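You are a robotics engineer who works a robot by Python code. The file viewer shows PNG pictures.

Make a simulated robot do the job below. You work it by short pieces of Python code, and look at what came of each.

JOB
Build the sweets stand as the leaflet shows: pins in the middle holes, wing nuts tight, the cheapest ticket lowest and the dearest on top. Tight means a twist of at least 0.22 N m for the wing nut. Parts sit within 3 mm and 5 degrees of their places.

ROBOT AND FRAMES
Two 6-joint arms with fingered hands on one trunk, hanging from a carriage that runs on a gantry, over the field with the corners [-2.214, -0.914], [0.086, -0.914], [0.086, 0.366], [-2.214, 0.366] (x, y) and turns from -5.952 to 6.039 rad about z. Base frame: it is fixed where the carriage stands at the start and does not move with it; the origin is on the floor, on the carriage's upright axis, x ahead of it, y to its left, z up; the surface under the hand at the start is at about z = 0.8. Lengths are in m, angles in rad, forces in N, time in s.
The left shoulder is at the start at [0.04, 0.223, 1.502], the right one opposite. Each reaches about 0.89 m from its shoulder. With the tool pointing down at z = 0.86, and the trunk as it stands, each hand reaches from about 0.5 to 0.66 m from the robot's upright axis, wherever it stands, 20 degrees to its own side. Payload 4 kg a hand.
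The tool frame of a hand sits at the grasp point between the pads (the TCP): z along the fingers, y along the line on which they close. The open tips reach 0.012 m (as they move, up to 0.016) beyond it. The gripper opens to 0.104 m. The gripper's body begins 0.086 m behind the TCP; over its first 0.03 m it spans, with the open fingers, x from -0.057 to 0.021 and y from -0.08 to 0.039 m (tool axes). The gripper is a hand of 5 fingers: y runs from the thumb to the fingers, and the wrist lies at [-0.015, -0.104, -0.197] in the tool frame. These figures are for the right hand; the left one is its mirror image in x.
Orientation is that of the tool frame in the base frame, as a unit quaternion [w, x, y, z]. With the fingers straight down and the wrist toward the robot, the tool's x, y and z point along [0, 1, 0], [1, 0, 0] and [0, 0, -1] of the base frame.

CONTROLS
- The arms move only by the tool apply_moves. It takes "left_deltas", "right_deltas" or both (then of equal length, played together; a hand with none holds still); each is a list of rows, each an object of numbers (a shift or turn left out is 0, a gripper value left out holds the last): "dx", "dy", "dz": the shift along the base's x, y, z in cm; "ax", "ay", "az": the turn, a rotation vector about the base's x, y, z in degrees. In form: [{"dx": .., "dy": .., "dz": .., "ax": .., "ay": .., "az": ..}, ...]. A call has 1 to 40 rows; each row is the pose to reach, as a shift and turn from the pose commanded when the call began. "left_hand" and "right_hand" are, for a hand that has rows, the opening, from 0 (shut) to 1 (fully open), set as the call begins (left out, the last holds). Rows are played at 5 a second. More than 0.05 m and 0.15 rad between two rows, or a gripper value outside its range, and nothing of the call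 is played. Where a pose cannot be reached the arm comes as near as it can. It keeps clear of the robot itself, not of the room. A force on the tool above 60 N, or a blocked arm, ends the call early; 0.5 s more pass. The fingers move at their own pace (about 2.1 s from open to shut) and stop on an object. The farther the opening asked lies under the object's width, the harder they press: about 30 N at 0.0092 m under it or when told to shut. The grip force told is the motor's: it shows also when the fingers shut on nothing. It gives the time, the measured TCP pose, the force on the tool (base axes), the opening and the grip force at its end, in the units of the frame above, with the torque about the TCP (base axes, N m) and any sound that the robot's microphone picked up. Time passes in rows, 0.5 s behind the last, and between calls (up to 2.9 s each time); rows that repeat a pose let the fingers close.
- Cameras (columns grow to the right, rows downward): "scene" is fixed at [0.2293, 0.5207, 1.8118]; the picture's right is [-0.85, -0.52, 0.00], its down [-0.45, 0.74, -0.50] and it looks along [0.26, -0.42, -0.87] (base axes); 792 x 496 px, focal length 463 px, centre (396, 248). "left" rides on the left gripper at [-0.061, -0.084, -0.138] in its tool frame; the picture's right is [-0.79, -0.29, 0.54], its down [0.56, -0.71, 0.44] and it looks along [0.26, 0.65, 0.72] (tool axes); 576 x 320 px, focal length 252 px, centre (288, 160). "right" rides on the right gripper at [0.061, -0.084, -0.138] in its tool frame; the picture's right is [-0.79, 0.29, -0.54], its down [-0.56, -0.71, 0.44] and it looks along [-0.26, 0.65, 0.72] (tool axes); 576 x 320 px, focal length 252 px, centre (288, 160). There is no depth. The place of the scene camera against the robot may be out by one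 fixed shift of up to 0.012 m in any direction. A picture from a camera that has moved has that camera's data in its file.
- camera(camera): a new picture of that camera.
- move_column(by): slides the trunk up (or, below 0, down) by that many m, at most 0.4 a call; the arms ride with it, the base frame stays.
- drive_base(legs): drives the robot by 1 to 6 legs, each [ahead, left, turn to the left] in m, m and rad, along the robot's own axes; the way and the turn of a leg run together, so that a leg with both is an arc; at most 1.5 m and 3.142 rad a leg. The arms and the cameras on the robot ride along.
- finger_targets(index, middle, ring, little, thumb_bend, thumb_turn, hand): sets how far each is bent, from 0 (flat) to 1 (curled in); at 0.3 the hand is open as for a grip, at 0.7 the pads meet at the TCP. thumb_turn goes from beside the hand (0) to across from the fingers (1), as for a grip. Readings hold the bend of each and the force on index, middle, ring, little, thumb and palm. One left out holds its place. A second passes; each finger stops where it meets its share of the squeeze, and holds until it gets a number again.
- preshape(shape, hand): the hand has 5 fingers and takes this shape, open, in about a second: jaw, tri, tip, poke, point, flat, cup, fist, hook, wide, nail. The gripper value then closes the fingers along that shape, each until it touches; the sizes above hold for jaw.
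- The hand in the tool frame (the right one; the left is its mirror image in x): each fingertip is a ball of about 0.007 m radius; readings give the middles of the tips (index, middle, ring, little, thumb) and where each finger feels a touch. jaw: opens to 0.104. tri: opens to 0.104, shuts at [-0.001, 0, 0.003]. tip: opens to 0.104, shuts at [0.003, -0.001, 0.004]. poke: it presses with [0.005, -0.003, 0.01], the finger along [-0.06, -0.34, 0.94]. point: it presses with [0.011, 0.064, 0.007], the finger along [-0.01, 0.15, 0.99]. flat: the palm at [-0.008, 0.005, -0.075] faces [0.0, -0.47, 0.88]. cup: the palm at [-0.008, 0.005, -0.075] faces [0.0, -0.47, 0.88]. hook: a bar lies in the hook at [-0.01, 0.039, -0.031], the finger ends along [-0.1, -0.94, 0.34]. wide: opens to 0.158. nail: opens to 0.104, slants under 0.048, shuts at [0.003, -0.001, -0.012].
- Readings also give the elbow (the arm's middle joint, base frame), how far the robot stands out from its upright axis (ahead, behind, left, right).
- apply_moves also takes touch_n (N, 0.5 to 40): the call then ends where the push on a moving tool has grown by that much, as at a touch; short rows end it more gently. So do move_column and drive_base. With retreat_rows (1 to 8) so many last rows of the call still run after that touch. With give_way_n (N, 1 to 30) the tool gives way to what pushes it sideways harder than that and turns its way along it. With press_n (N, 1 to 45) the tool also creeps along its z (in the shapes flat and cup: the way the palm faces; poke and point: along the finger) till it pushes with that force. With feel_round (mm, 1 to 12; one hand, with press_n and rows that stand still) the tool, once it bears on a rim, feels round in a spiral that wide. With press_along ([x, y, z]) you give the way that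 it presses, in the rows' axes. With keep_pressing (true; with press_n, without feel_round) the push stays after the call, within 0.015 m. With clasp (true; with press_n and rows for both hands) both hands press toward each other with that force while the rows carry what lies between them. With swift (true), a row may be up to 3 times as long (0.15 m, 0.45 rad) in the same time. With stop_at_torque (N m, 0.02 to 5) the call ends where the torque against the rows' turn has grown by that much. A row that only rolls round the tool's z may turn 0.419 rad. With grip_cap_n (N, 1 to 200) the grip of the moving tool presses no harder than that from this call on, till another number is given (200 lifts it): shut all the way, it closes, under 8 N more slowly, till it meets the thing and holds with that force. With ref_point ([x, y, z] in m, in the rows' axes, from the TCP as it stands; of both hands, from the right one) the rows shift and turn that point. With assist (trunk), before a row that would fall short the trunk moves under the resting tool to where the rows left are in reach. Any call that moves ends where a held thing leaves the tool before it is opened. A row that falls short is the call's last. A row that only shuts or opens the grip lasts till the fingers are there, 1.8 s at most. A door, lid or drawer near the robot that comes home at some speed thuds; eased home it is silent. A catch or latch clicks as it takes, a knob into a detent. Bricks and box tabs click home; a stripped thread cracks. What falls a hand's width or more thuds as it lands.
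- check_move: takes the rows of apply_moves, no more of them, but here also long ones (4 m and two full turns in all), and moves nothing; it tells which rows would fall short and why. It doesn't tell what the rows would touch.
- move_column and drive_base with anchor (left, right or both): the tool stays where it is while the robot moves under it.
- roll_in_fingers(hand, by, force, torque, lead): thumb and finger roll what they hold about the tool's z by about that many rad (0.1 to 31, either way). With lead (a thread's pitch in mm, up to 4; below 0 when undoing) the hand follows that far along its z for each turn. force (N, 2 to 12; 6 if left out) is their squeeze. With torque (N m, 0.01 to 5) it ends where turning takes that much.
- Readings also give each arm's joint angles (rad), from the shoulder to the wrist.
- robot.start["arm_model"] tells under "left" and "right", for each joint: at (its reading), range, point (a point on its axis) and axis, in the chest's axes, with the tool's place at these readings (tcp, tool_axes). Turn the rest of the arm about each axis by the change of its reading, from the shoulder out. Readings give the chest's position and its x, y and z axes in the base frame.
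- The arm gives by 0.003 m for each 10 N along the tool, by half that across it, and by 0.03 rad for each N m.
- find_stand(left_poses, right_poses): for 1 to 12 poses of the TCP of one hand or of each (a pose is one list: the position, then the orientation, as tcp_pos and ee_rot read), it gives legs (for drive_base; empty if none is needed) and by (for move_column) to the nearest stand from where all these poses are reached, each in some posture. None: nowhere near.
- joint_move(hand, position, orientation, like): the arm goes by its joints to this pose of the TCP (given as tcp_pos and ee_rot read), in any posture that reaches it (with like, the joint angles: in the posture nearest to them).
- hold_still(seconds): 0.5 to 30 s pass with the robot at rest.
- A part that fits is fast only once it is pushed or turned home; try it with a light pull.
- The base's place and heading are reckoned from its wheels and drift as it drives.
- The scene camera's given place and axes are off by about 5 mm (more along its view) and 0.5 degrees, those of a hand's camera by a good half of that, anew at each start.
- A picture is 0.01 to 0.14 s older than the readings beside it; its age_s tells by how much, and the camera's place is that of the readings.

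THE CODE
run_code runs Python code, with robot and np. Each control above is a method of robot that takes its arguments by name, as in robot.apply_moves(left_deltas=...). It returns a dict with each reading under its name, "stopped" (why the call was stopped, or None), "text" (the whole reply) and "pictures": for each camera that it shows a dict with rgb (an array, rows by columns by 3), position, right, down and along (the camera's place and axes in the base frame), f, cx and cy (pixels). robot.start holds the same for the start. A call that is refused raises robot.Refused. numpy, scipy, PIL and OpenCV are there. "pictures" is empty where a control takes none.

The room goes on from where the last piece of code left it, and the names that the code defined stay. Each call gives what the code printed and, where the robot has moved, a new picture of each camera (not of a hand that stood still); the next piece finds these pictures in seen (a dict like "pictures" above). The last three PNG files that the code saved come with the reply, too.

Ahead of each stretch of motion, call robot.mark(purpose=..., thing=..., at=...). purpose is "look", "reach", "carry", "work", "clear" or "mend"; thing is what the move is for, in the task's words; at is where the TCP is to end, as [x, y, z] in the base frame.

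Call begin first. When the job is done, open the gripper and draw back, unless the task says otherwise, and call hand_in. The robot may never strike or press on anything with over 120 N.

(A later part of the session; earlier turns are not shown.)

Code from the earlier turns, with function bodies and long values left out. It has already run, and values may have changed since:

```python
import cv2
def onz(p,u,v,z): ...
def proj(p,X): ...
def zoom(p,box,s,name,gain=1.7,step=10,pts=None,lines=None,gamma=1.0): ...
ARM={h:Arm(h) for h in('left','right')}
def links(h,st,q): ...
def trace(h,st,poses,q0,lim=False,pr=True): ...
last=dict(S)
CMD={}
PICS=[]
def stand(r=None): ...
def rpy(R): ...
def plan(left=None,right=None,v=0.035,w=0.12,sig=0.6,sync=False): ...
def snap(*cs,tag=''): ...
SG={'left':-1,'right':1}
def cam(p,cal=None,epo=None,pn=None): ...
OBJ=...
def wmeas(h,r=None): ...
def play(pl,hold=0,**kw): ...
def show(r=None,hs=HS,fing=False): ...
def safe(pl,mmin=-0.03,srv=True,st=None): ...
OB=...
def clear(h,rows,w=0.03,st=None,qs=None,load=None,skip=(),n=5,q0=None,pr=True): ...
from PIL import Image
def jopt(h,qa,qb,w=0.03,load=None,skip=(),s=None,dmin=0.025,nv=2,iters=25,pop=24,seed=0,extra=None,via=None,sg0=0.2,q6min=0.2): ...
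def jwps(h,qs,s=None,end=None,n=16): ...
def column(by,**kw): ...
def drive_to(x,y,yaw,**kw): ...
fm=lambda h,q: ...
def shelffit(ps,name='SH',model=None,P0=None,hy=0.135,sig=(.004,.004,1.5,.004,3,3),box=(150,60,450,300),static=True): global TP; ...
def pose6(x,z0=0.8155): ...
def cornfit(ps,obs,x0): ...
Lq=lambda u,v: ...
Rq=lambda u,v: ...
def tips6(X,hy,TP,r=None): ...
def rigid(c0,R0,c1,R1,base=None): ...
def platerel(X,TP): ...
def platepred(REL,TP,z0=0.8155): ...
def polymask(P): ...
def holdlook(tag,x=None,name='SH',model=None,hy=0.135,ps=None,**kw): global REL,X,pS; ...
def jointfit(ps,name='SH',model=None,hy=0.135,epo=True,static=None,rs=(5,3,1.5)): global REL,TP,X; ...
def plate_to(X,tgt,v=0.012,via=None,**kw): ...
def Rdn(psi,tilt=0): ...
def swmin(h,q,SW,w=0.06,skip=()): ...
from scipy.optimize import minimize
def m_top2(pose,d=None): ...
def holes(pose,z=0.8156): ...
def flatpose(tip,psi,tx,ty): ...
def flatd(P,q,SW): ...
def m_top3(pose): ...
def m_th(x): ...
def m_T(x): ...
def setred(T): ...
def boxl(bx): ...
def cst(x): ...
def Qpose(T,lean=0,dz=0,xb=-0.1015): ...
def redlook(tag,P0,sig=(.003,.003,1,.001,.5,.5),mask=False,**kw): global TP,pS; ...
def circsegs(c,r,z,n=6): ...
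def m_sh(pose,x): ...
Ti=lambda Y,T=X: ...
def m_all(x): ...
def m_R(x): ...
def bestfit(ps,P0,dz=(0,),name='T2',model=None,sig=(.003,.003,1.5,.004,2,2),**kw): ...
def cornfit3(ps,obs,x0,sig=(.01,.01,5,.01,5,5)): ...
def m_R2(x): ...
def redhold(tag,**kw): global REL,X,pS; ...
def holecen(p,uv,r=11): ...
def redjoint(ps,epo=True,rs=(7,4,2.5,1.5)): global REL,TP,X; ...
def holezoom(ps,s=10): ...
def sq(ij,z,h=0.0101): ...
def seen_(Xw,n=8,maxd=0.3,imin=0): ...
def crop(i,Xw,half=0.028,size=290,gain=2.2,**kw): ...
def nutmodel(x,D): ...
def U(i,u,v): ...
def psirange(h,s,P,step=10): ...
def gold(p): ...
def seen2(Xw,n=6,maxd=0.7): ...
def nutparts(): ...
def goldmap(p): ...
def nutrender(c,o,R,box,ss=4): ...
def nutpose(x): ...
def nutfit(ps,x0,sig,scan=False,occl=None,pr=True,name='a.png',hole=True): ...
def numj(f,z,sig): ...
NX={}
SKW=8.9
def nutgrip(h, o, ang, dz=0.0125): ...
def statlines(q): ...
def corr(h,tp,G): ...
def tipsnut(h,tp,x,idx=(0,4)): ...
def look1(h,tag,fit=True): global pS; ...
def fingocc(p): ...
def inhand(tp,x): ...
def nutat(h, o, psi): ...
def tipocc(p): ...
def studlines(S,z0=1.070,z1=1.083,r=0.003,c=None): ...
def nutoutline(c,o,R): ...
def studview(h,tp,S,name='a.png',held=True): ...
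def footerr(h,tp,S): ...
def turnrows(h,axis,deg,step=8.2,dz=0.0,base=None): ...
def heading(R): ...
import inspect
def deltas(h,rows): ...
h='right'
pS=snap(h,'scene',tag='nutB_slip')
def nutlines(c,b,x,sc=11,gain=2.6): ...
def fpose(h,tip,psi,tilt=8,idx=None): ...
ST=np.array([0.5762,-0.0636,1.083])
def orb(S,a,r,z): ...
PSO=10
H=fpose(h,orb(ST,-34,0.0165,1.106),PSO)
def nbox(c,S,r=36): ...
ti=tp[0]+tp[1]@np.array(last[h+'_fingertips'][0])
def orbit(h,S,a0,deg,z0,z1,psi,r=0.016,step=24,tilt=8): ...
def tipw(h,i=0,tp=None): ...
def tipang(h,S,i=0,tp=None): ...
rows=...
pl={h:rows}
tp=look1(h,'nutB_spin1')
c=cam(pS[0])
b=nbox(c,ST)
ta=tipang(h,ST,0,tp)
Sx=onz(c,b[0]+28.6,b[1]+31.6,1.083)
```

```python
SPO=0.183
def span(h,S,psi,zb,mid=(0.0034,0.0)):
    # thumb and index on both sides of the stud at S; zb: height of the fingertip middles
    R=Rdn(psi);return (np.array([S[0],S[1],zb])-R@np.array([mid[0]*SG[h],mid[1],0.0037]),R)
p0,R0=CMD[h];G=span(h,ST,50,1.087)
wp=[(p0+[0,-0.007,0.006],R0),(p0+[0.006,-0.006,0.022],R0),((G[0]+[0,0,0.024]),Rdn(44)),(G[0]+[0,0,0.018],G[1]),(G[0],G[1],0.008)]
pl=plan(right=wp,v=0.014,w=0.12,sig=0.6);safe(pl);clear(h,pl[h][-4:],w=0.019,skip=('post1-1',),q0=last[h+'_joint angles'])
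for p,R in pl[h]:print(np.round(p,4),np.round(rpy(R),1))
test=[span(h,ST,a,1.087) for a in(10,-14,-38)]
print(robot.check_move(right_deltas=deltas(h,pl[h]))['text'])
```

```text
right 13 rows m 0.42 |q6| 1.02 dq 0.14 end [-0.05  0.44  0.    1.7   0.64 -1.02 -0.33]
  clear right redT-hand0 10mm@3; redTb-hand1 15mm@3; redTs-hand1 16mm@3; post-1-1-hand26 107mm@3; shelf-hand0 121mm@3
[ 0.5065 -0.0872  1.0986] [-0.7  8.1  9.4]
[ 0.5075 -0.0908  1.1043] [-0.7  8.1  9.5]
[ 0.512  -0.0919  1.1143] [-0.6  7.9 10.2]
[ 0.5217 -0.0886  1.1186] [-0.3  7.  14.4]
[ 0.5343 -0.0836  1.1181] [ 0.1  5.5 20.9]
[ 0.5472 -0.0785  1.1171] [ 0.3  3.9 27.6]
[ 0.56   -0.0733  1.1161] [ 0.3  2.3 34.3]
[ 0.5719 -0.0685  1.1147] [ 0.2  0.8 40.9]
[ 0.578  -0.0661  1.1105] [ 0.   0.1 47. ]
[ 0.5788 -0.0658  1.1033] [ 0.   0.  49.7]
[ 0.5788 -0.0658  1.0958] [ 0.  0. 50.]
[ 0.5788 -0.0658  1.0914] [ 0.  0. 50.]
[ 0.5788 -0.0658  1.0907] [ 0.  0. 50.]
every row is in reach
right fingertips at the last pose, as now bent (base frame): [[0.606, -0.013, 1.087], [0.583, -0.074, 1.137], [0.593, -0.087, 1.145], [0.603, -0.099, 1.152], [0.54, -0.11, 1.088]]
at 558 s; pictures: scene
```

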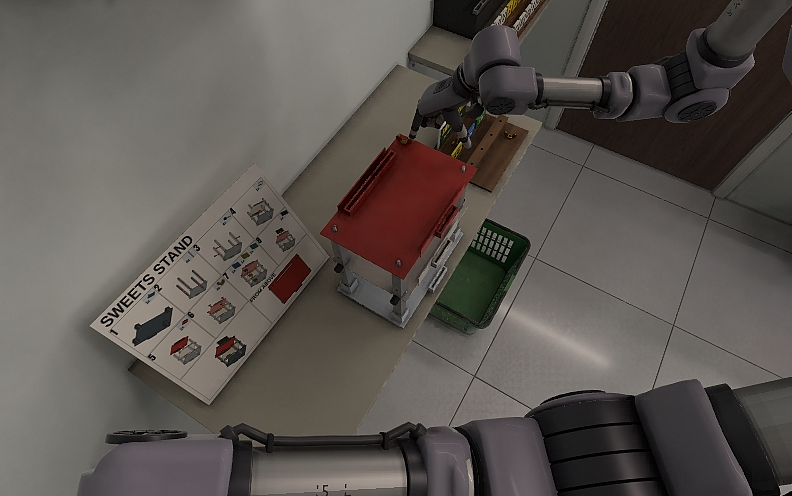

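```python
robot.mark(purpose='reach',thing='wing nut',at=list(G[0]))
r=play(pl,right_hand=SPO);show(hs=(h,),fing=True);print(last[h+'_touch'])
def nutshot(h,S,x,tag,name='a.png',sc=10):
    tp=look1(h,tag);c=cam(pS[0]);b=nbox(c,S)
    Image.fromarray(np.hstack([zoom(c,b,sc,None,step=10,gain=2.6),nutlines(c,b,[*S[:2],*x,0,0],sc=sc)])).save(name)
    print('index',tipang(h,S,0,tp),'thumb',tipang(h,S,4,tp));return tp,c,b
tp,c,b=nutshot(h,ST,(1.075,5),'nutB_span0')
```

```text
t 561.1 stopped: None | stand [-0.012  0.023  1.619  0.535]
  right [ 0.5789 -0.064   1.0908] [-0.1 -0.1 50.2] err [0.1 1.8 0.1] [ 0.1 -0.1  0.2] F [0.9, -0.5, -0.5] T [-0.04, 0.01, 0.02] w 0.0184 g 0.1 q [-0.05  0.43  0.    1.7   0.64 -1.02 -0.34]
    ff [0.0, 0.0, 0.0, 0.0, 0.0, 0.1] tips [[0.0072, 0.016, 0.0033], [-0.0098, -0.0042, -0.0464], [-0.027, -0.0075, -0.0553], [-0.0418, -0.0097, -0.0617], [0.0002, -0.0169, 0.0028]]
   stops so far: 1, the hardest at 65 N
Traceback (most recent call last):
  File "code288", line 2, in <module>
    r=play(pl,right_hand=SPO);show(hs=(h,),fing=True);print(last[h+'_touch'])
                                                            ~~~~^^^^^^^^^^^^
KeyError: 'right_touch'
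at 561 s; pictures: scene, right
```

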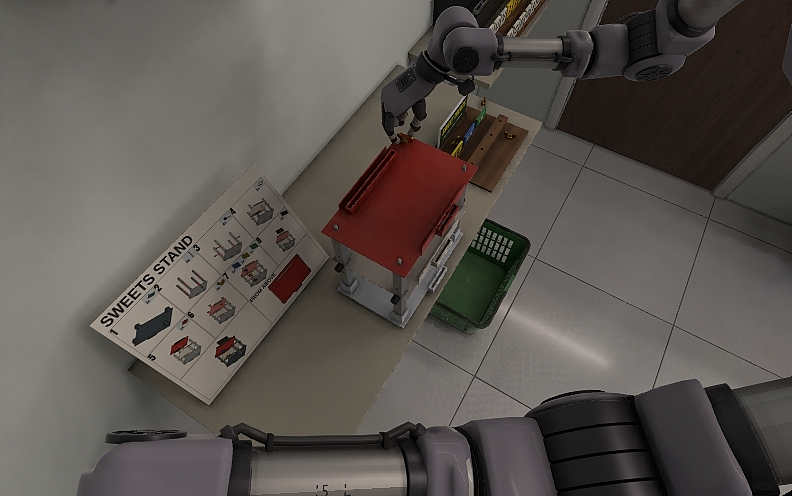

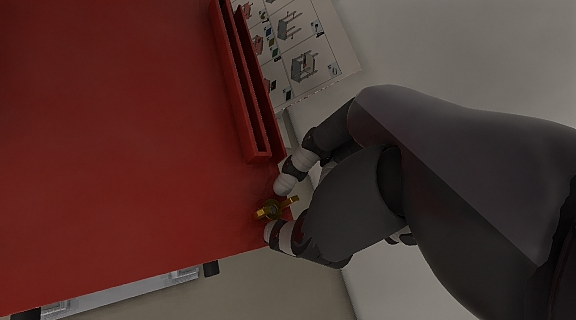

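```python
def nutshot(h,S,x,tag,name='a.png',sc=10):
    tp=look1(h,tag);c=cam(pS[0]);b=nbox(c,S)
    Image.fromarray(np.hstack([zoom(c,b,sc,None,step=10,gain=2.6),nutlines(c,b,[*S[:2],*x,0,0],sc=sc)])).save(name)
    print('index',tipang(h,S,0,tp),'thumb',tipang(h,S,4,tp),last.get(h+'_touch'));return tp,c,b
tp,c,b=nutshot(h,ST,(1.075,5),'nutB_span0')
print(tp[0]-wmeas(h)[0])
test=[span(h,ST,a,1.087) for a in(30,10,-10)]
try:print(robot.check_move(right_deltas=deltas(h,test))['text'])
except Exception as e:print(e)
```

```text
index [65.7 17.7  3.2] thumb [-121.7   16.     3.5] None
[-0.0001 -0.0004 -0.0014]
every row is in reach
right fingertips at the last pose, as now bent (base frame): [[0.591, -0.062, 1.086], [0.568, -0.075, 1.137], [0.563, -0.091, 1.145], [0.557, -0.106, 1.152], [0.557, -0.063, 1.087]]
at 561 s; pictures: scene, a.png
```

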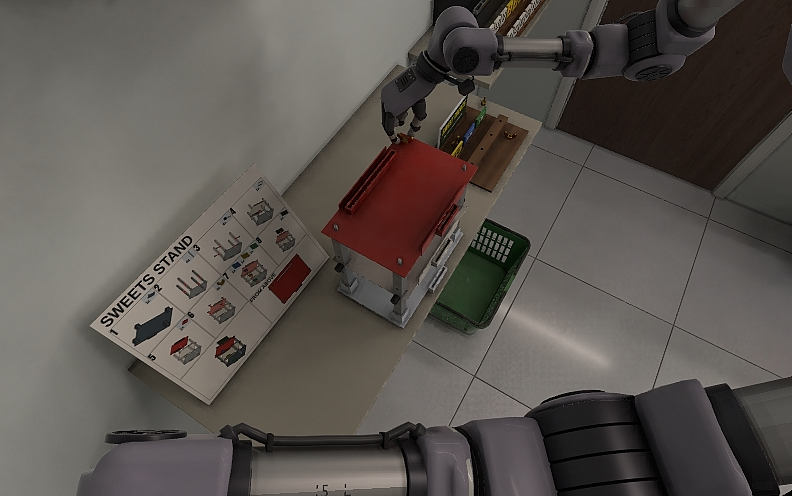

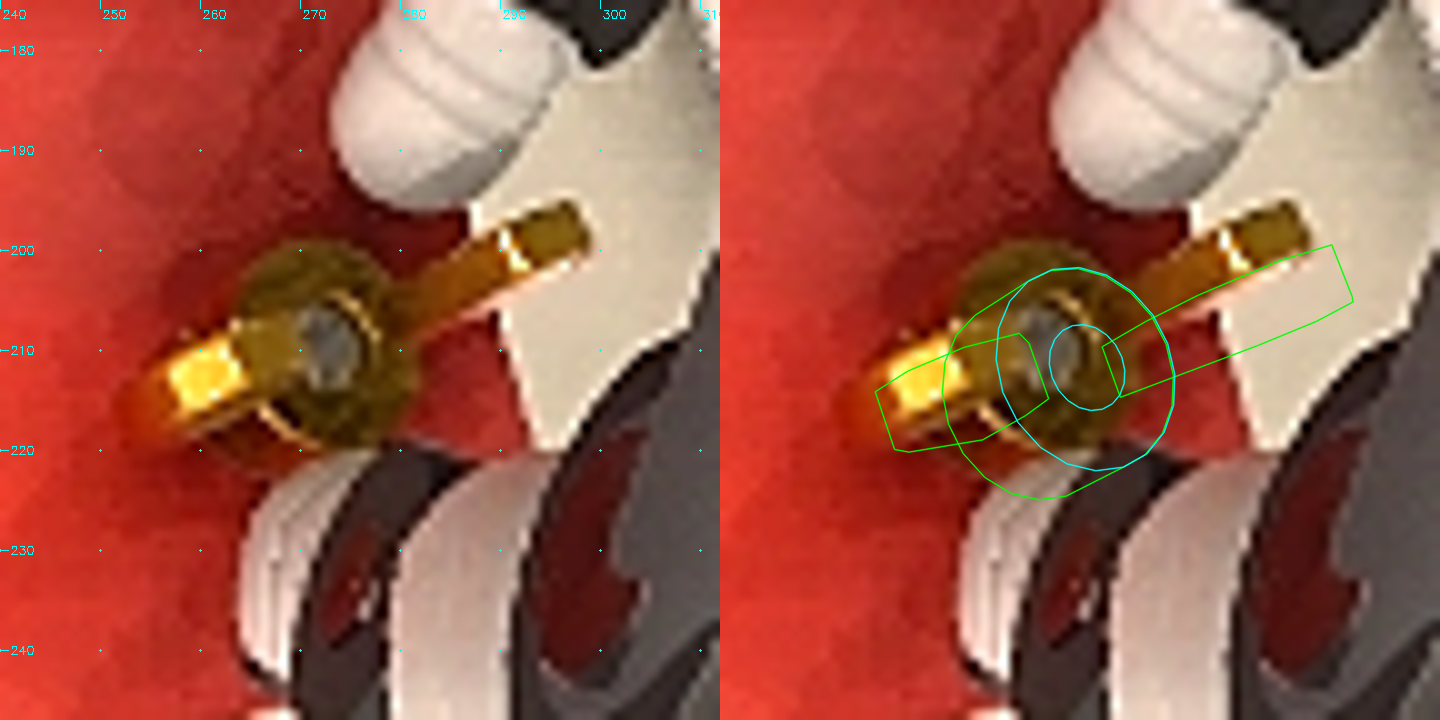

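```python
print('stud',(onz(c,273,209.7,1.083)-ST)*1000)
print(len(PICS),[(i,PICS[i].get('tag'),PICS[i].get('name')) for i in range(len(PICS)-14,len(PICS))],PICS[-1].keys())
print(OBJ.keys())
```

```text
stud [-2.5004  1.8128  0.    ]
379 [(365, 'nutB_on2', None), (366, 'nutB_on2', None), (367, 'nutB_t1', None), (368, 'nutB_t1', None), (369, 'nutB_slip', None), (370, 'nutB_slip', None), (371, 'nutB_free', None), (372, 'nutB_free', None), (373, 'nutB_hover', None), (374, 'nutB_hover', None), (375, 'nutB_spin1', None), (376, 'nutB_spin1', None), (377, 'nutB_span0', None), (378, 'nutB_span0', None)] dict_keys(['position', 'right', 'down', 'along', 'f', 'cx', 'cy', 'age_s', 'rgb', 'cam', 'tag', 'r', 'ep', 'i'])
dict_keys(['B0', 'B1', 'P1', 'P2', 'P3', 'P4', 'T', 'SH', 'TR', 'B2', 'B', 'P4b', 'S11', 'S1-1', 'S-1-1', 'S-11', 'T1', 'T2', 'SHs', 'TT'])
at 561 s; pictures: none, as the robot has not moved
```

```python
def shift2(pa,pb,X,r=9,sr=5):
    ca=cam(pa);u=np.round(proj(ca,X)).astype(int);g=lambda p:cv2.GaussianBlur(p['rgb'].astype(np.float32).mean(2),(0,0),0.8)
    A=g(pa)[u[1]-r:u[1]+r,u[0]-r:u[0]+r];Bf=g(pb);A=(A-A.mean())/A.std()
    def f(d):
        Bp=cv2.getRectSubPix(Bf,(2*r,2*r),(float(u[0]-0.5+d[0]),float(u[1]-0.5+d[1])));return (((Bp-Bp.mean())/Bp.std()-A)**2).mean()
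    g0=min(((i,j) for i in range(-sr,sr+1) for j in range(-sr,sr+1)),key=f);s=minimize(f,np.array(g0,float)+0.01,method='Nelder-Mead',options=dict(initial_simplex=np.array(g0)+np.array([[0,0],[.5,0],[0,.5]]),xatol=0.01))
    u0=proj(ca,X);return np.round((onz(ca,u0[0]+s.x[0],u0[1]+s.x[1],X[2])-X)[:2]*1000,1),round(float(s.fun),2)
REFP={'base NL':np.array([0.425,0.20,0.82]),'base FL':np.array([0.585,0.205,0.82]),'base hold':np.array([0.402,0.03,0.825]),'top NL':np.array([0.435,0.195,1.073]),'top FL':np.array([0.585,0.195,1.073]),'top NR':np.array([0.432,-0.066,1.073]),'leaflet':np.array([0.70,0.2,0.86])}
def standshift(i0,p):
    print('  '.join('%s %s'%(k,shift2(PICS[i0],p,X)[0]) for k,X in REFP.items()))
for i in(370,374,376,378):standshift(372,PICS[i])
print([(i,p['tag']) for i,p in enumerate(PICS) if i>345 and p['cam']=='scene'])
```

```text
base NL [-0.  0.]  base FL [0.2 0.4]  base hold [0.  0.5]  top NL [-0.7  2.8]  top FL [-0.1  6. ]  top NR [2.4 2.8]  leaflet [ 0. -0.]
base NL [-0.  0.]  base FL [-0.  0.]  base hold [-0.  0.]  top NL [-0.2  0.3]  top FL [0.1 0. ]  top NR [ 0.1 -0.2]  leaflet [-0.  0.]
base NL [-0.1  0. ]  base FL [0.1 0.2]  base hold [-0.1  0.2]  top NL [-0.2  3.5]  top FL [-0.8  4.7]  top NR [0.4 3.5]  leaflet [0. 0.]
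base NL [ 0.  -0.1]  base FL [0.1 0. ]  base hold [-0.1  0.3]  top NL [-0.1  0.4]  top FL [-0.6  0.9]  top NR [-0.4  0.2]  leaflet [0. 0.]
[(346, 'red_in2'), (349, 'red_done'), (351, 'atW'), (353, 'nutB_hov'), (355, 'nutB_down'), (358, 'nutB_shut'), (360, 'nutB_over'), (362, 'nutB_over2'), (364, 'nutB_on'), (366, 'nutB_on2'), (368, 'nutB_t1'), (370, 'nutB_slip'), (372, 'nutB_free'), (374, 'nutB_hover'), (376, 'nutB_spin1'), (378, 'nutB_span0')]
at 561 s; pictures: none, as the robot has not moved
```

```python
SB=ST+[-0.0008,0.0004,0]
def stroke(h,S,a0,a1,z0,z1,step=14):
    n=int(np.ceil(abs(a1-a0)/step));return [span(h,S,a0+(a1-a0)*t,z0+(z1-z0)*t) for t in np.linspace(0,1,n+1)[1:]]
rows=stroke(h,SB,50,-100,1.087,1.0865,12.5);pl={h:rows};safe(pl);clear(h,rows,w=0.019,skip=('post1-1',))
robot.mark(purpose='work',thing='wing nut',at=list(rows[-1][0]))
try:
    r=play(pl,stop_at_torque=0.2);show(hs=(h,),fing=True)
    tp,c,b=nutshot(h,ST,(1.0745,heading(wmeas(h)[1])-23),'nutB_s1')
except robot.Refused as e:print(e)
```

```text
right 12 rows m 0.12 |q6| 1.00 dq 0.27 end [ 0.42  0.01  0.    1.05 -0.5  -1.89  2.22]
  clear right redT-hand0 9mm@11; redTs-hand24 16mm@11; redTb-hand1 16mm@0; post-1-1-hand20 90mm@11; redTl-hand27 119mm@4
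t 564.1 stopped: None | stand [-0.012  0.023  1.619  0.535]
  right [ 0.5738 -0.0611  1.0906] [  0.4  -0.2 -99.8] err [1.7 1.5 0.4] [-0.3 -0.3  0.2] F [-0.2, -0.3, 0.2] T [0.01, -0.04, 0.02] w 0.0171 g 0.9 q [ 0.42  0.    0.    1.06 -0.51 -1.88  2.22]
    ff [0.8, 0.0, 0.0, 0.0, 1.3, 0.0] tips [[0.007, 0.014, 0.0036], [-0.0094, -0.0042, -0.0512], [-0.0256, -0.006, -0.059], [-0.042, -0.0092, -0.0644], [-0.0017, -0.0164, 0.0032]]
   stops so far: 1, the hardest at 65 N
index [-79.2  12.3   3.6] thumb [93.3 19.4  3.9] [[0.0005, 0.0109, 0.0041], None, None, None, [0.0048, -0.0127, 0.003]]
at 564 s; pictures: scene, right, a.png
```

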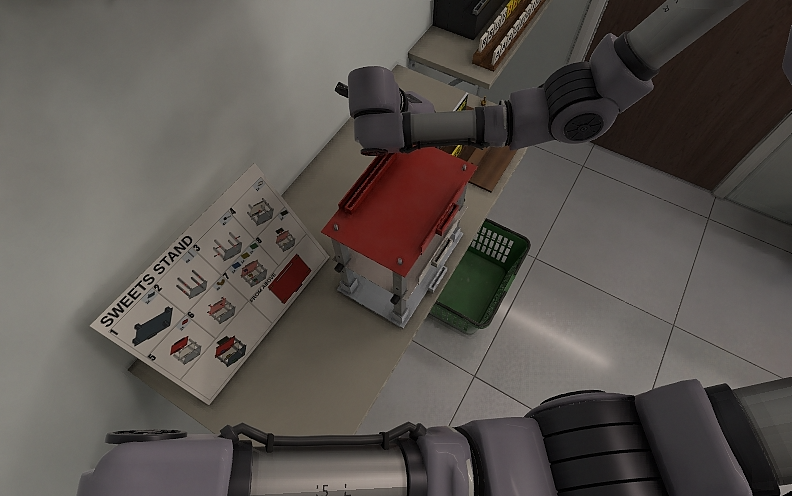

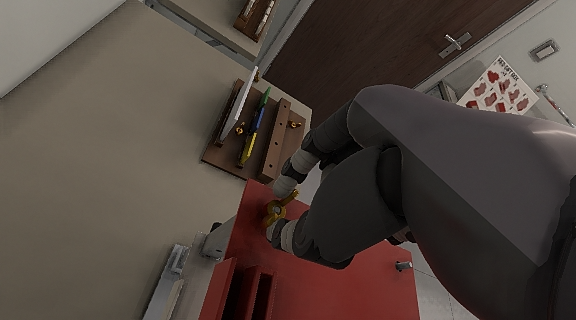

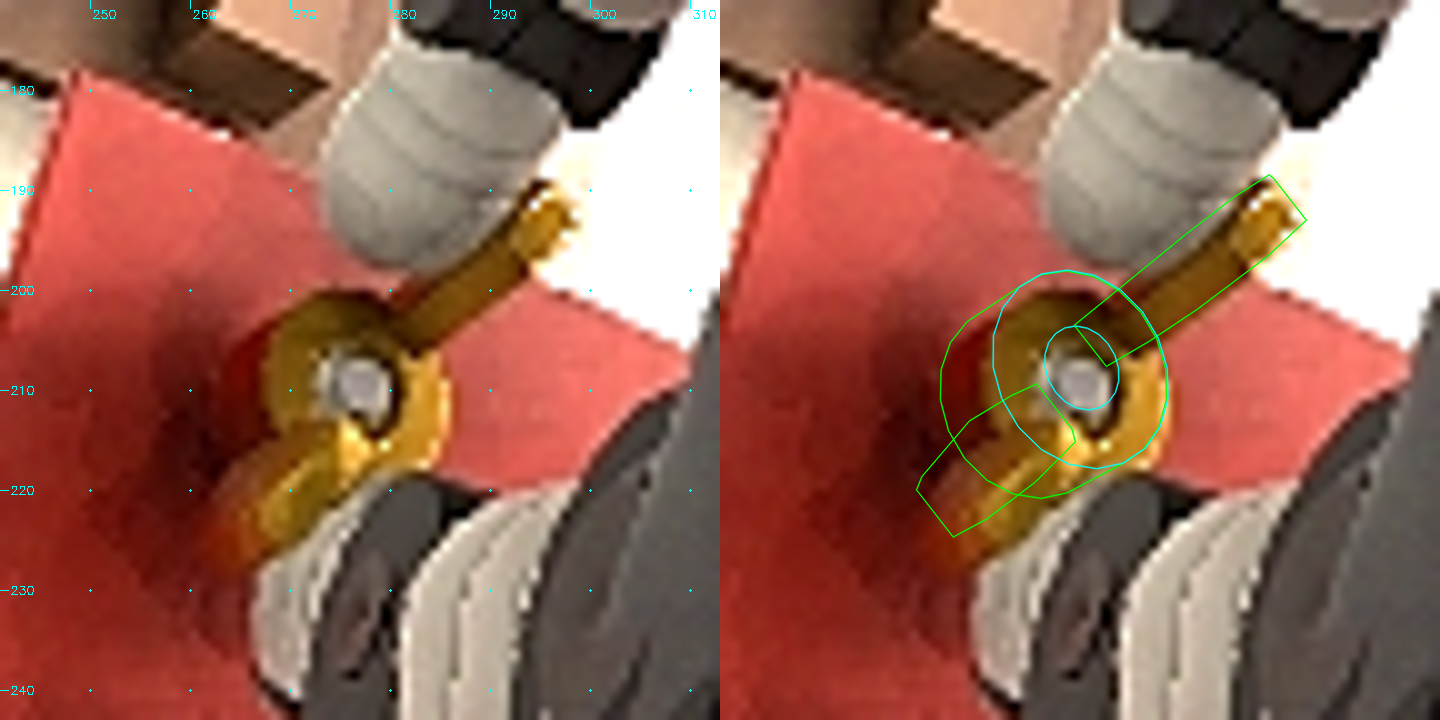

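```python
CMD[h]=(CMD[h][0]+[0.0009,0.0016,0.0002],CMD[h][1])
BACK=[(8,0),(26,4),(46,9),(67,13),(88,15),(109,16),(130,16),(151,16),(171,15.5),(188,13),(198,7),(200,1.5)]
def cycle(h,S,a0,z0,z1,step=16,a1=None):
    a1=a0 if a1 is None else a1
    return [span(h,S,a0+a,z0+z/1000) for a,z in BACK]+[span(h,S,a0+192,z0)]+stroke(h,S,a0+192,a1,z0,z1,step)
def safe2(pl):
    for h_,rows in pl.items():
        qs=np.array(trace(h_,stand(),rows,last[h_+'_joint angles'],pr=False));m=min(ARM[h_].margin(q) for q in qs);err=max(np.linalg.norm(links(h_,stand(),q)['tcp']-r[0]) for q,r in zip(qs,rows))
        t=robot.check_move(**{h_+'_deltas':deltas(h_,rows)})['text']
        if m<0 or err>0.003 or 'short' in t:raise RuntimeError('m %.2f err %.3f %s'%(m,err,t[:300]))
SB=ST+[-0.0003,0.0005,0]
rows=cycle(h,SB,-100,1.0865,1.086);safe2({h:rows});clear(h,rows,w=0.019,skip=('post1-1',))
try:
    r=play({h:rows},stop_at_torque=0.15);show(hs=(h,),fing=True)
    tp,c,b=nutshot(h,ST,(1.074,heading(wmeas(h)[1])-23),'nutB_s2')
except robot.Refused as e:print(e)
```

```text
clear right redT-hand0 9mm@24; redTs-hand1 12mm@13; redTb-hand1 14mm@14; post-1-1-hand20 90mm@24; redTl-hand27 119mm@19
row 2 steps farther than a row can; nothing moved
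at 564 s; pictures: scene
```

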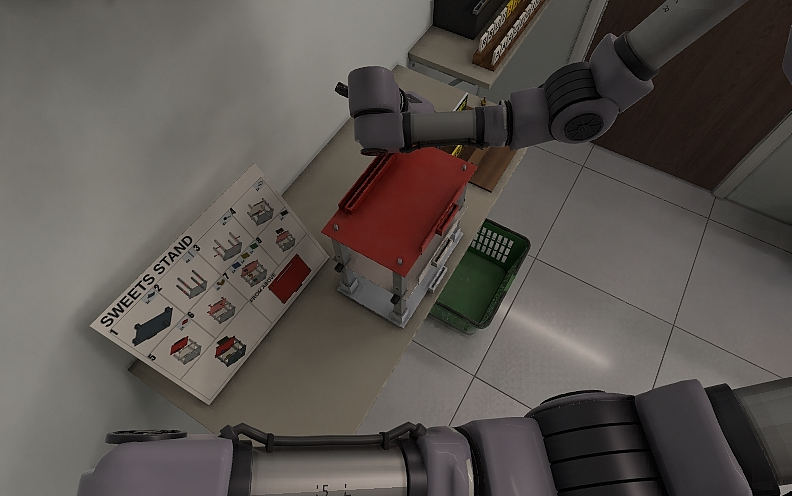

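```python
R_=wmeas(h)[1]
for dz,dx,az in((0,0.1,20),(0,0.14,23),(0.1,0.1,20),(0.15,0.1,20),(0.19,0.,20),(0.25,0.1,20),(0.3,0,20)):
    try:robot.apply_moves(right_deltas=[dict(dz=dz,dx=dx,az=az),dict(dz=30,az=az)]);print('MOVED')
    except robot.Refused as e:print(dz,dx,az,e)
```

```text
0 0.1 20 row 2 steps farther than a row can; nothing moved
0 0.14 23 row 2 steps farther than a row can; nothing moved
0.1 0.1 20 row 2 steps farther than a row can; nothing moved
0.15 0.1 20 row 2 steps farther than a row can; nothing moved
0.19 0.0 20 row 2 steps farther than a row can; nothing moved
0.25 0.1 20 row 1 steps farther than a row can; nothing moved
0.3 0 20 row 1 steps farther than a row can; nothing moved
at 564 s; pictures: scene
```

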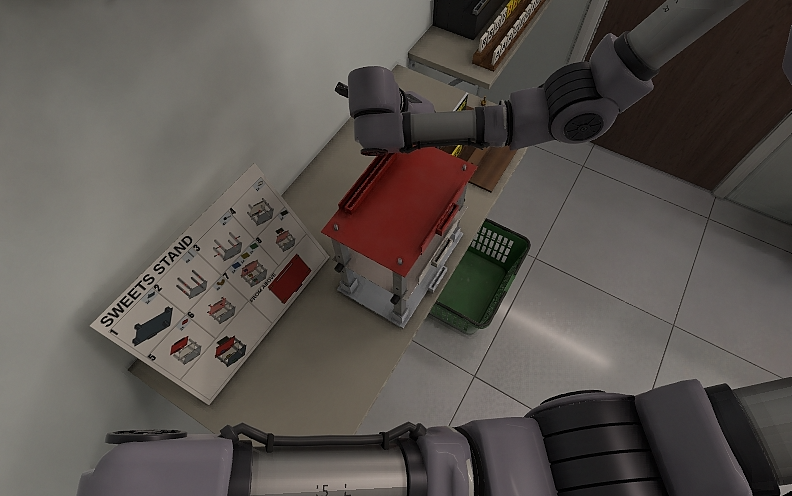

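```python
BACK=[(6,2),(14,9),(35,10.4),(56,11.8),(77,13.2),(98,14.6),(119,16),(140,16),(161,16),(181,15),(189,13),(197,7.5),(199,1.5)]
rows=cycle(h,SB,-100,1.0865,1.086);safe2({h:rows})
try:
    r=play({h:rows},stop_at_torque=0.15);show(hs=(h,),fing=True)
    tp,c,b=nutshot(h,ST,(1.074,heading(wmeas(h)[1])-23),'nutB_s2')
except robot.Refused as e:print(e)
```

```text
t 569.8 stopped: None | stand [-0.012  0.023  1.619  0.535]
  right [ 0.5727 -0.0636  1.0894] [  0.2   0.1 -99.7] err [ 0.1 -1.1 -0.3] [ 0.1 -0.2  0.3] F [-1.0, 0.3, -0.8] T [0.01, 0.0, 0.01] w 0.0173 g 0.1 q [ 0.41  0.01  0.    1.06 -0.5  -1.88  2.21]
    ff [0.8, 0.0, 0.0, 0.0, 1.1, 0.0] tips [[0.0067, 0.0154, 0.0036], [-0.0099, -0.0041, -0.0465], [-0.026, -0.0071, -0.055], [-0.0421, -0.0088, -0.0606], [0.0001, -0.0176, 0.0029]]
   stops so far: 1, the hardest at 65 N
index [-83.4  14.    1.6] thumb [88.  19.7  2.3] [[0.0011, 0.0142, 0.0038], None, None, None, [0.0062, -0.0148, 0.0033]]
at 570 s; pictures: scene, a.png
```

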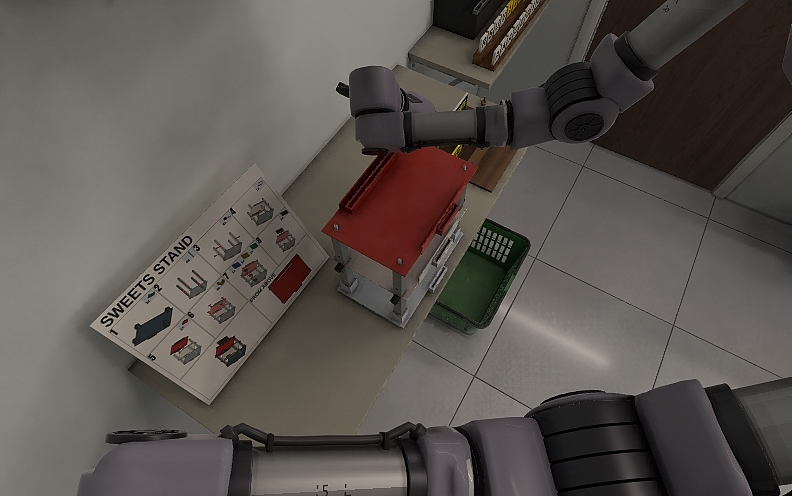

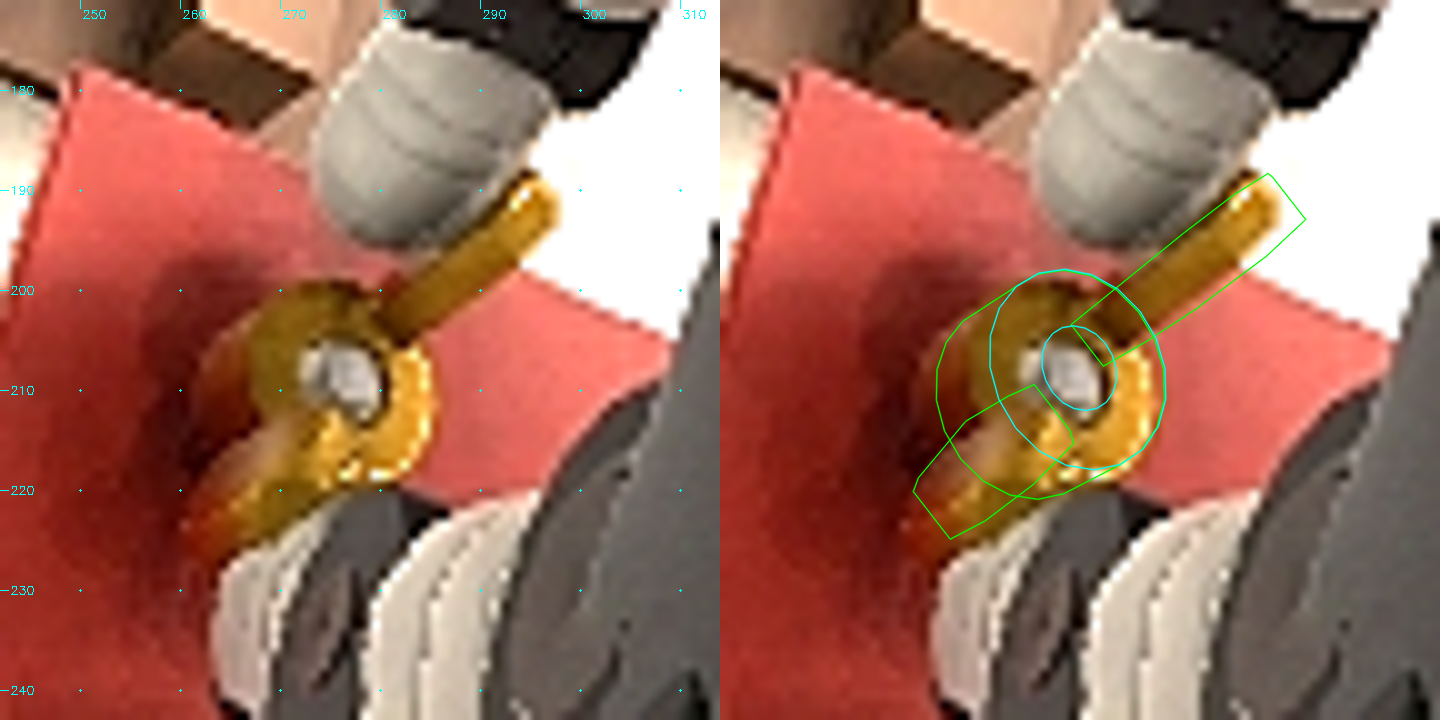

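```python
z=1.086
for k in range(3):
    rows=cycle(h,SB,-100,z,z-0.0006);z-=0.0006
    r=play({h:rows},stop_at_torque=0.15);show(hs=(h,));print(last[h+'_finger forces'])
    if r['stopped'] or max(last[h+'_finger forces'])>3:break
tp,c,b=nutshot(h,ST,(1.072,heading(wmeas(h)[1])-23),'nutB_s3')
```

```text
t 575.6 stopped: None | stand [-0.012  0.022  1.619  0.535]
  right [ 0.574  -0.0637  1.0883] [  0.2   0.  -99.5] err [ 1.4 -1.2 -0.8] [-0.  -0.2  0.5] F [-0.7, 0.6, -1.8] T [0.02, 0.04, 0.01] w 0.0198 g 0.0 q [ 0.41  0.01  0.    1.06 -0.5  -1.88  2.21]
   stops so far: 1, the hardest at 65 N
[1.1, 0.0, 0.0, 0.1, 1.4, 0.1]
t 581.3 stopped: None | stand [-0.012  0.022  1.619  0.535]
  right [ 0.5714 -0.0646  1.0888] [  0.2   0.  -99.6] err [-1.2 -2.1  0.3] [-0.  -0.2  0.4] F [-0.8, -0.4, -1.1] T [-0.01, 0.0, 0.07] w 0.0197 g 0.1 q [ 0.41  0.01  0.    1.06 -0.5  -1.88  2.21]
   stops so far: 1, the hardest at 65 N
[1.1, 0.0, 0.0, 0.0, 1.3, 0.0]
t 587.0 stopped: None | stand [-0.012  0.023  1.619  0.535]
  right [ 0.5713 -0.0633  1.0863] [  0.5  -0.1 -99.6] err [-1.3 -0.8 -1.6] [-0.2 -0.4  0.4] F [0.7, 0.1, 0.1] T [0.03, -0.03, 0.04] w 0.0197 g 0.1 q [ 0.41  0.    0.    1.06 -0.51 -1.87  2.22]
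   stops so far: 1, the hardest at 65 N
[1.1, 0.1, 0.0, 0.1, 1.2, 0.0]
index [-87.1  14.7  -0.4] thumb [91.5 18.4  0.1] [[0.0, 0.0149, 0.0039], None, None, None, [0.0062, -0.015, 0.0029]]
at 587 s; pictures: scene, a.png
```

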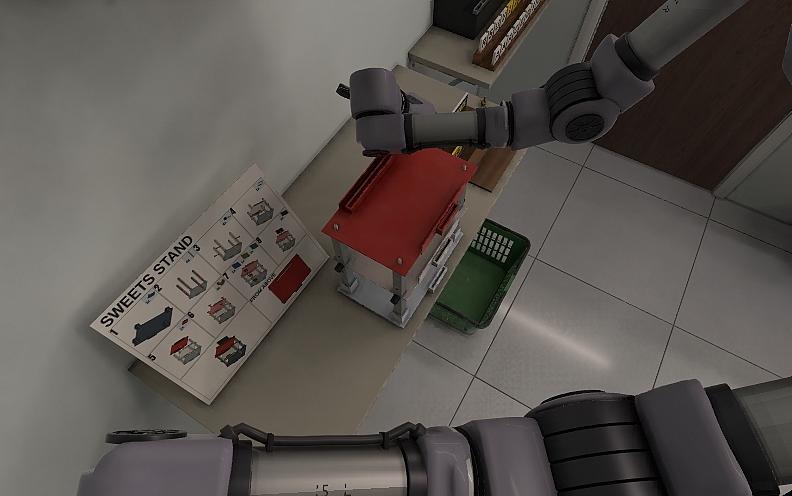

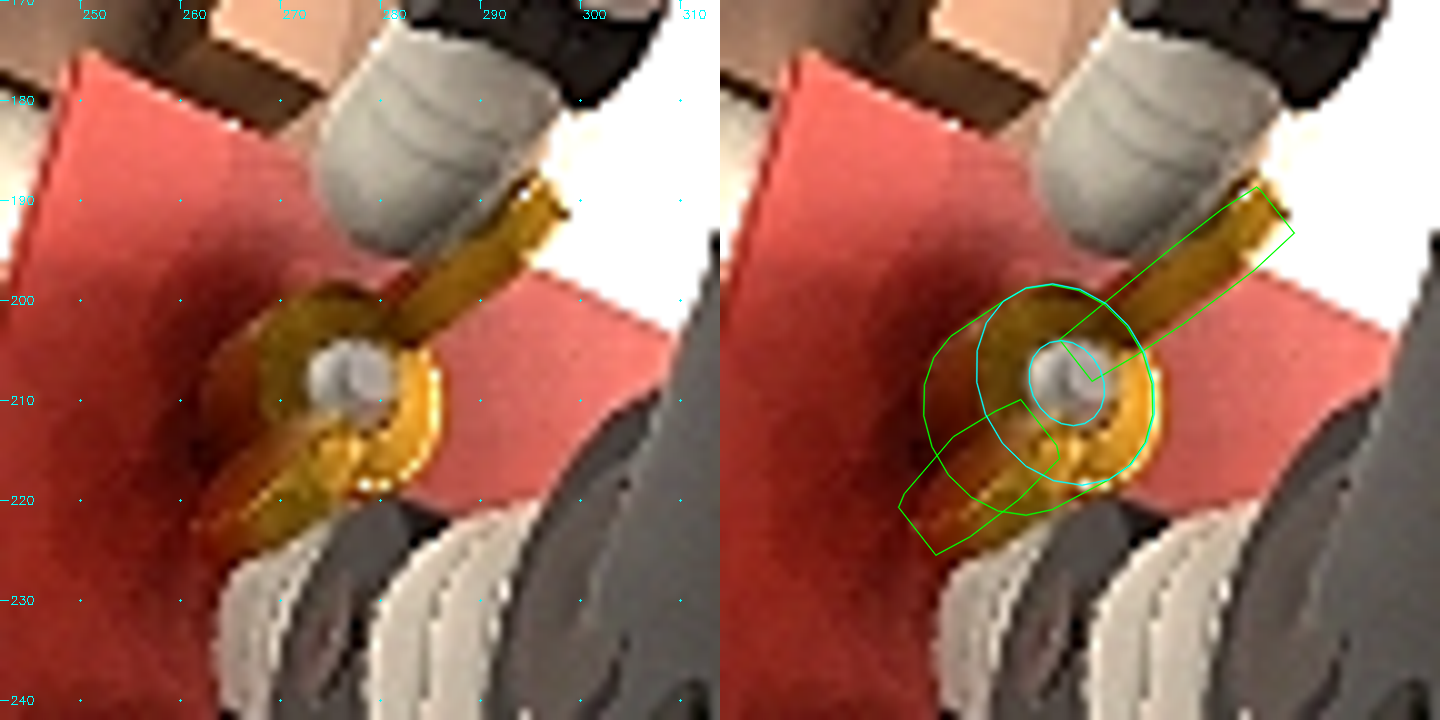

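```python
for k in range(5):
    z1=max(z-0.0005,1.0825)
    rows=cycle(h,SB,-100,z,z1,step=16 if k<2 else 12);z=z1
    r=play({h:rows},stop_at_torque=0.13);show(hs=(h,));print(last[h+'_finger forces'])
    if r['stopped'] or max(last[h+'_finger forces'])>3:break
print(k);tp,c,b=nutshot(h,ST,(1.070,heading(wmeas(h)[1])-23),'nutB_s4');standshift(372,pS[1])
```

```text
t 592.7 stopped: None | stand [-0.012  0.023  1.619  0.535]
  right [ 0.5725 -0.0636  1.0865] [  0.4  -0.1 -99.5] err [-0.1 -1.1 -0.9] [-0.1 -0.3  0.5] F [-0.2, -0.2, 1.2] T [0.01, 0.0, 0.08] w 0.0181 g 0.1 q [ 0.41  0.01  0.    1.05 -0.5  -1.87  2.21]
   stops so far: 1, the hardest at 65 N
[1.1, 0.0, 0.1, 0.0, 1.5, 0.0]
t 598.5 stopped: None | stand [-0.012  0.022  1.619  0.535]
  right [ 0.5705 -0.0644  1.0869] [  0.2  -0.1 -99.7] err [-2.1 -1.9 -0. ] [-0.1 -0.2  0.3] F [0.8, 0.2, -0.6] T [0.01, -0.01, 0.04] w 0.017 g 0.1 q [ 0.41  0.01  0.    1.06 -0.5  -1.87  2.22]
   stops so far: 1, the hardest at 65 N
[1.3, 0.0, 0.0, 0.0, 1.2, 0.1]
t 605.0 stopped: None | stand [-0.012  0.022  1.619  0.535]
  right [ 0.5737 -0.0623  1.0866] [  0.6  -0.2 -99.1] err [1.1 0.2 0.2] [-0.3 -0.6  0.9] F [0.8, -0.2, 1.9] T [0.03, -0.04, 0.34] w 0.0158 g 0.0 q [ 0.41  0.    0.    1.05 -0.51 -1.87  2.21]
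   stops so far: 1, the hardest at 65 N
[10.6, 0.0, 0.1, 0.0, 9.6, 0.0]
2
index [-81.6  16.5  -1.7] thumb [95.9 19.9  0.1] [[0.0026, 0.0161, 0.0053], None, None, None, [0.0024, -0.0166, 0.0031]]
base NL [0.  0.1]  base FL [0.3 0. ]  base hold [-0.   0.1]  top NL [0.8 0. ]  top FL [ 3.1 -0.5]  top NR [ 0.3 -0.5]  leaflet [ 0. -0.]
at 605 s; pictures: scene, a.png
```

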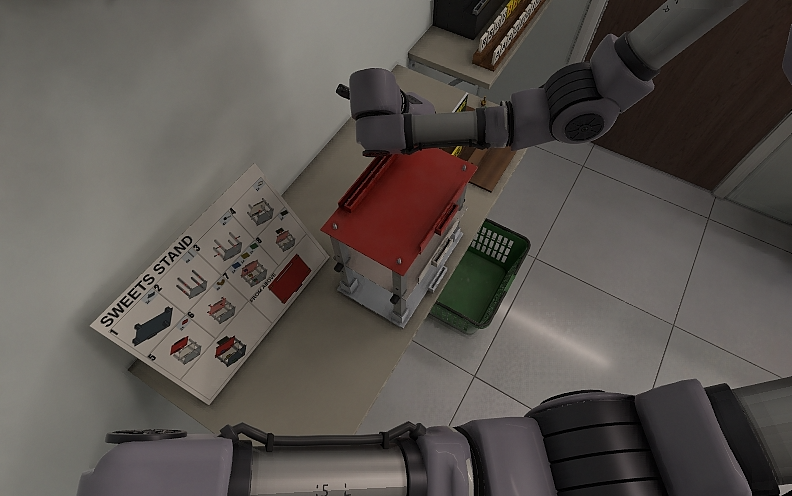

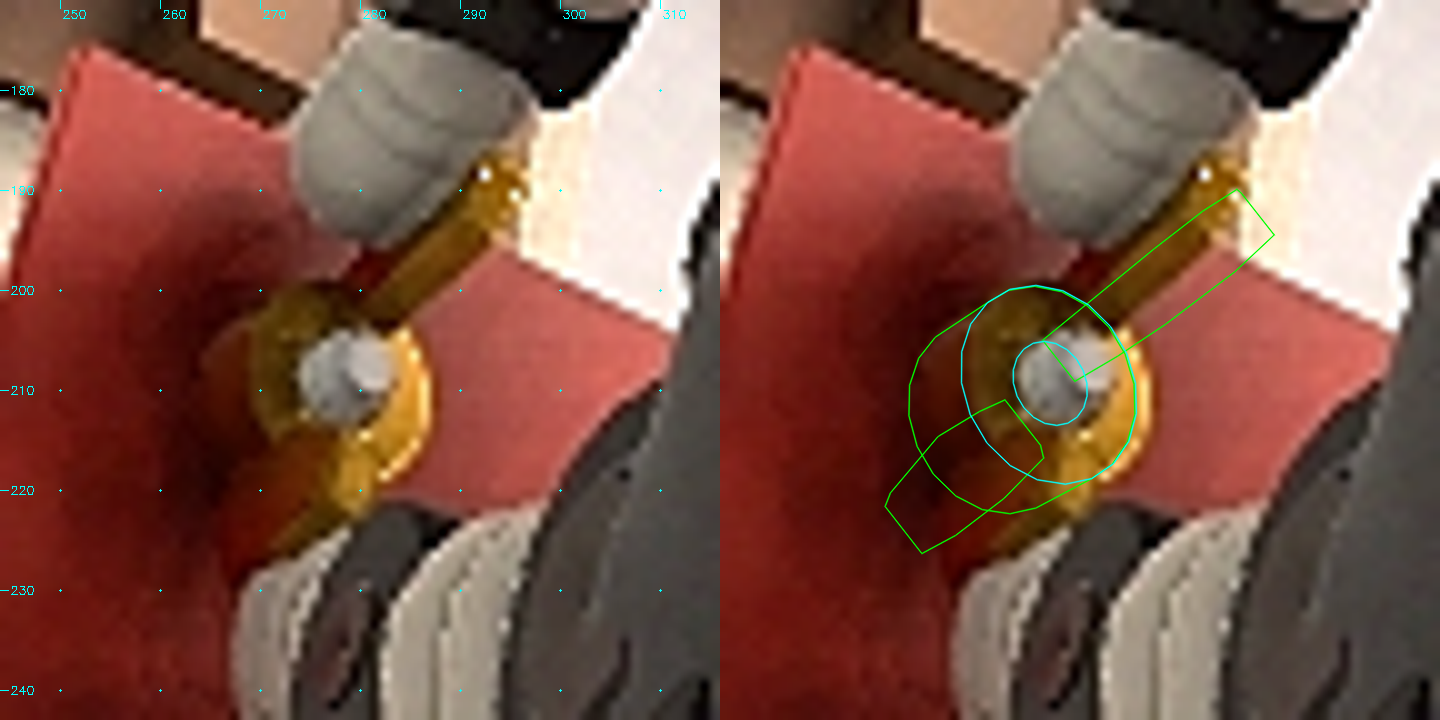

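```python
print(last[h+'_fingertips'],last[h+'_touch'])
pL=snap('left',tag='leftspace');Image.fromarray(cam(pL)['rgb']).resize((1152,640),Image.LANCZOS).save('a.png');print(cam(pL)['position'],cam(pL)['along'])
# old pictures that show the left hand's place further left
Xs=[np.array(x) for x in((0.43,0.85,1.29),(0.13,0.67,1.42),(0.5,0.9,1.2))]
good=[]
for p in PICS:
    if p['cam']=='scene':continue
    c_=cam(p);ok=[(X-c_['position'])@c_['along']>0.15 and 20<proj(c_,X)[0]<556 and 10<proj(c_,X)[1]<310 for X in Xs]
    if ok[0]:good.append((p['i'],p['cam'],p['tag'],ok[1],np.round(proj(c_,Xs[0]))))
print(good)
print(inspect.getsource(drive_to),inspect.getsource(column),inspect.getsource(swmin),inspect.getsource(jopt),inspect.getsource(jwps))
print({k:OB[k] for k in('sign','tickets','rack','tray','shelf','shelf2','leaflet')});print(NX,SKW)
```

```text
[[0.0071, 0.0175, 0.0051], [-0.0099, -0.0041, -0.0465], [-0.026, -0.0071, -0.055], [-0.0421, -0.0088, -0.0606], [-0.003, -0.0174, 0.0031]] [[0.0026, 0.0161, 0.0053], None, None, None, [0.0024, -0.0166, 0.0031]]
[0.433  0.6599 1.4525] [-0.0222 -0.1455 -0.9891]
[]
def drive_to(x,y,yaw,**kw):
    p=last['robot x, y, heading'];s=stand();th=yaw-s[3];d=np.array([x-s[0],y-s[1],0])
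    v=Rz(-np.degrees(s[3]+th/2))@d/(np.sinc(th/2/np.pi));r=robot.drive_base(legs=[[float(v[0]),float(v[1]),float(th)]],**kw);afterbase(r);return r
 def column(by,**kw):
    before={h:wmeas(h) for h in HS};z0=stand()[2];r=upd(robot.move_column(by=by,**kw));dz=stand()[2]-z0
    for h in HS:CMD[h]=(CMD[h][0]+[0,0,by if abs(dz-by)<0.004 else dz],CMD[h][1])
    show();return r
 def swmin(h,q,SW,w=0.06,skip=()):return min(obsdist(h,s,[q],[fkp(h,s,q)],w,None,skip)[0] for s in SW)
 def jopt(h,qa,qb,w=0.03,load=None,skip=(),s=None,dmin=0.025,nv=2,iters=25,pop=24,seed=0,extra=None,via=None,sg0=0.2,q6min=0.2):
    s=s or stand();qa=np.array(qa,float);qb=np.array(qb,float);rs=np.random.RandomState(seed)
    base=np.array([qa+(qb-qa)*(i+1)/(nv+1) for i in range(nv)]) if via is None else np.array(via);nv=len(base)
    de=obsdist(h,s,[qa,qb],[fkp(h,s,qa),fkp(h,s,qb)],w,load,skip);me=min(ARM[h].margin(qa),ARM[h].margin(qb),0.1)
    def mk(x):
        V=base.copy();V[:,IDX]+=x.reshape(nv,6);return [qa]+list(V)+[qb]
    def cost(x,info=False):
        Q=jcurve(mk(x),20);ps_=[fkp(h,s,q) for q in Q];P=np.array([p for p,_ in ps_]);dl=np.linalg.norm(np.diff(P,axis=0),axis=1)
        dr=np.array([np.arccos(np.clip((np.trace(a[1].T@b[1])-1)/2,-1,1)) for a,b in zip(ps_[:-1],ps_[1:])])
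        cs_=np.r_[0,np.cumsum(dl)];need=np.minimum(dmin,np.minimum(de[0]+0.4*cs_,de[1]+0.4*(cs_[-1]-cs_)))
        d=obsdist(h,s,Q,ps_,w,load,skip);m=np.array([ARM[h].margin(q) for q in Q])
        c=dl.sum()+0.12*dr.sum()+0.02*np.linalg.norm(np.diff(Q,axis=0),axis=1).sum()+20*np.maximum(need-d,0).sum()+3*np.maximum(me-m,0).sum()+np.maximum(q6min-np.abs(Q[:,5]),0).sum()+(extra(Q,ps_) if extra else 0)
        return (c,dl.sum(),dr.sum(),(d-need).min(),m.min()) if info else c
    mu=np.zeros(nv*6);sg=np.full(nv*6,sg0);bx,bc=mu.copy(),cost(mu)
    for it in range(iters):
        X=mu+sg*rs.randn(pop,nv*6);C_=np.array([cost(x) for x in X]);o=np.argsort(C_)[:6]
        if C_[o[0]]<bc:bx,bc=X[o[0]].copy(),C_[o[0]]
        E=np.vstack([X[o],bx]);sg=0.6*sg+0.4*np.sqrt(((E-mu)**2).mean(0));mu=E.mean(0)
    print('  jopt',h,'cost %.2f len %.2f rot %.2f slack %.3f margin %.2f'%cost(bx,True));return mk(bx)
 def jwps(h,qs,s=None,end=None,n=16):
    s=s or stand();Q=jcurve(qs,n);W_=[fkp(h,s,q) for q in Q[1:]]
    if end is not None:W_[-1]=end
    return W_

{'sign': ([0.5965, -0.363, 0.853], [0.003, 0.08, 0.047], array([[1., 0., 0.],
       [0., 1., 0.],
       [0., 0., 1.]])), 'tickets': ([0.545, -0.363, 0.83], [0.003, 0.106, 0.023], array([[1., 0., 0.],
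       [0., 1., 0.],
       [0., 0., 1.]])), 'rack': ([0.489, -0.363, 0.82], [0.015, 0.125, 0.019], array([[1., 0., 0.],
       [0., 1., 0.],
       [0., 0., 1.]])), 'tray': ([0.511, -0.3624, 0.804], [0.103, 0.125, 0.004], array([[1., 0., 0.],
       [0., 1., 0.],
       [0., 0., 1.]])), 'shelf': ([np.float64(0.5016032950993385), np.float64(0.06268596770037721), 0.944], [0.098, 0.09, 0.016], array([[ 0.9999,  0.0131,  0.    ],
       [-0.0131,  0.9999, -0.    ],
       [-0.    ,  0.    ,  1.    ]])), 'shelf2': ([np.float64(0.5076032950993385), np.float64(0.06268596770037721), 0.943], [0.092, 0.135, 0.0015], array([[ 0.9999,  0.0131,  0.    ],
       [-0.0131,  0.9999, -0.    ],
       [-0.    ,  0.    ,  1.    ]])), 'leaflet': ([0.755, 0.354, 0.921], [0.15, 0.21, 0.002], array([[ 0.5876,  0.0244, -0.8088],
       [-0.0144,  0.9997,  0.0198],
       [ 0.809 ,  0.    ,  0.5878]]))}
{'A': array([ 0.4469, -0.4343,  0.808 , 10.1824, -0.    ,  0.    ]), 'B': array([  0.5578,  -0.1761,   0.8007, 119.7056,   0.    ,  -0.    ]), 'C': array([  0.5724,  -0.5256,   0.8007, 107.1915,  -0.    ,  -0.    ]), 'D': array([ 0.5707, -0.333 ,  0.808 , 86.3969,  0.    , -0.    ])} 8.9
at 605 s; pictures: a.png
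```

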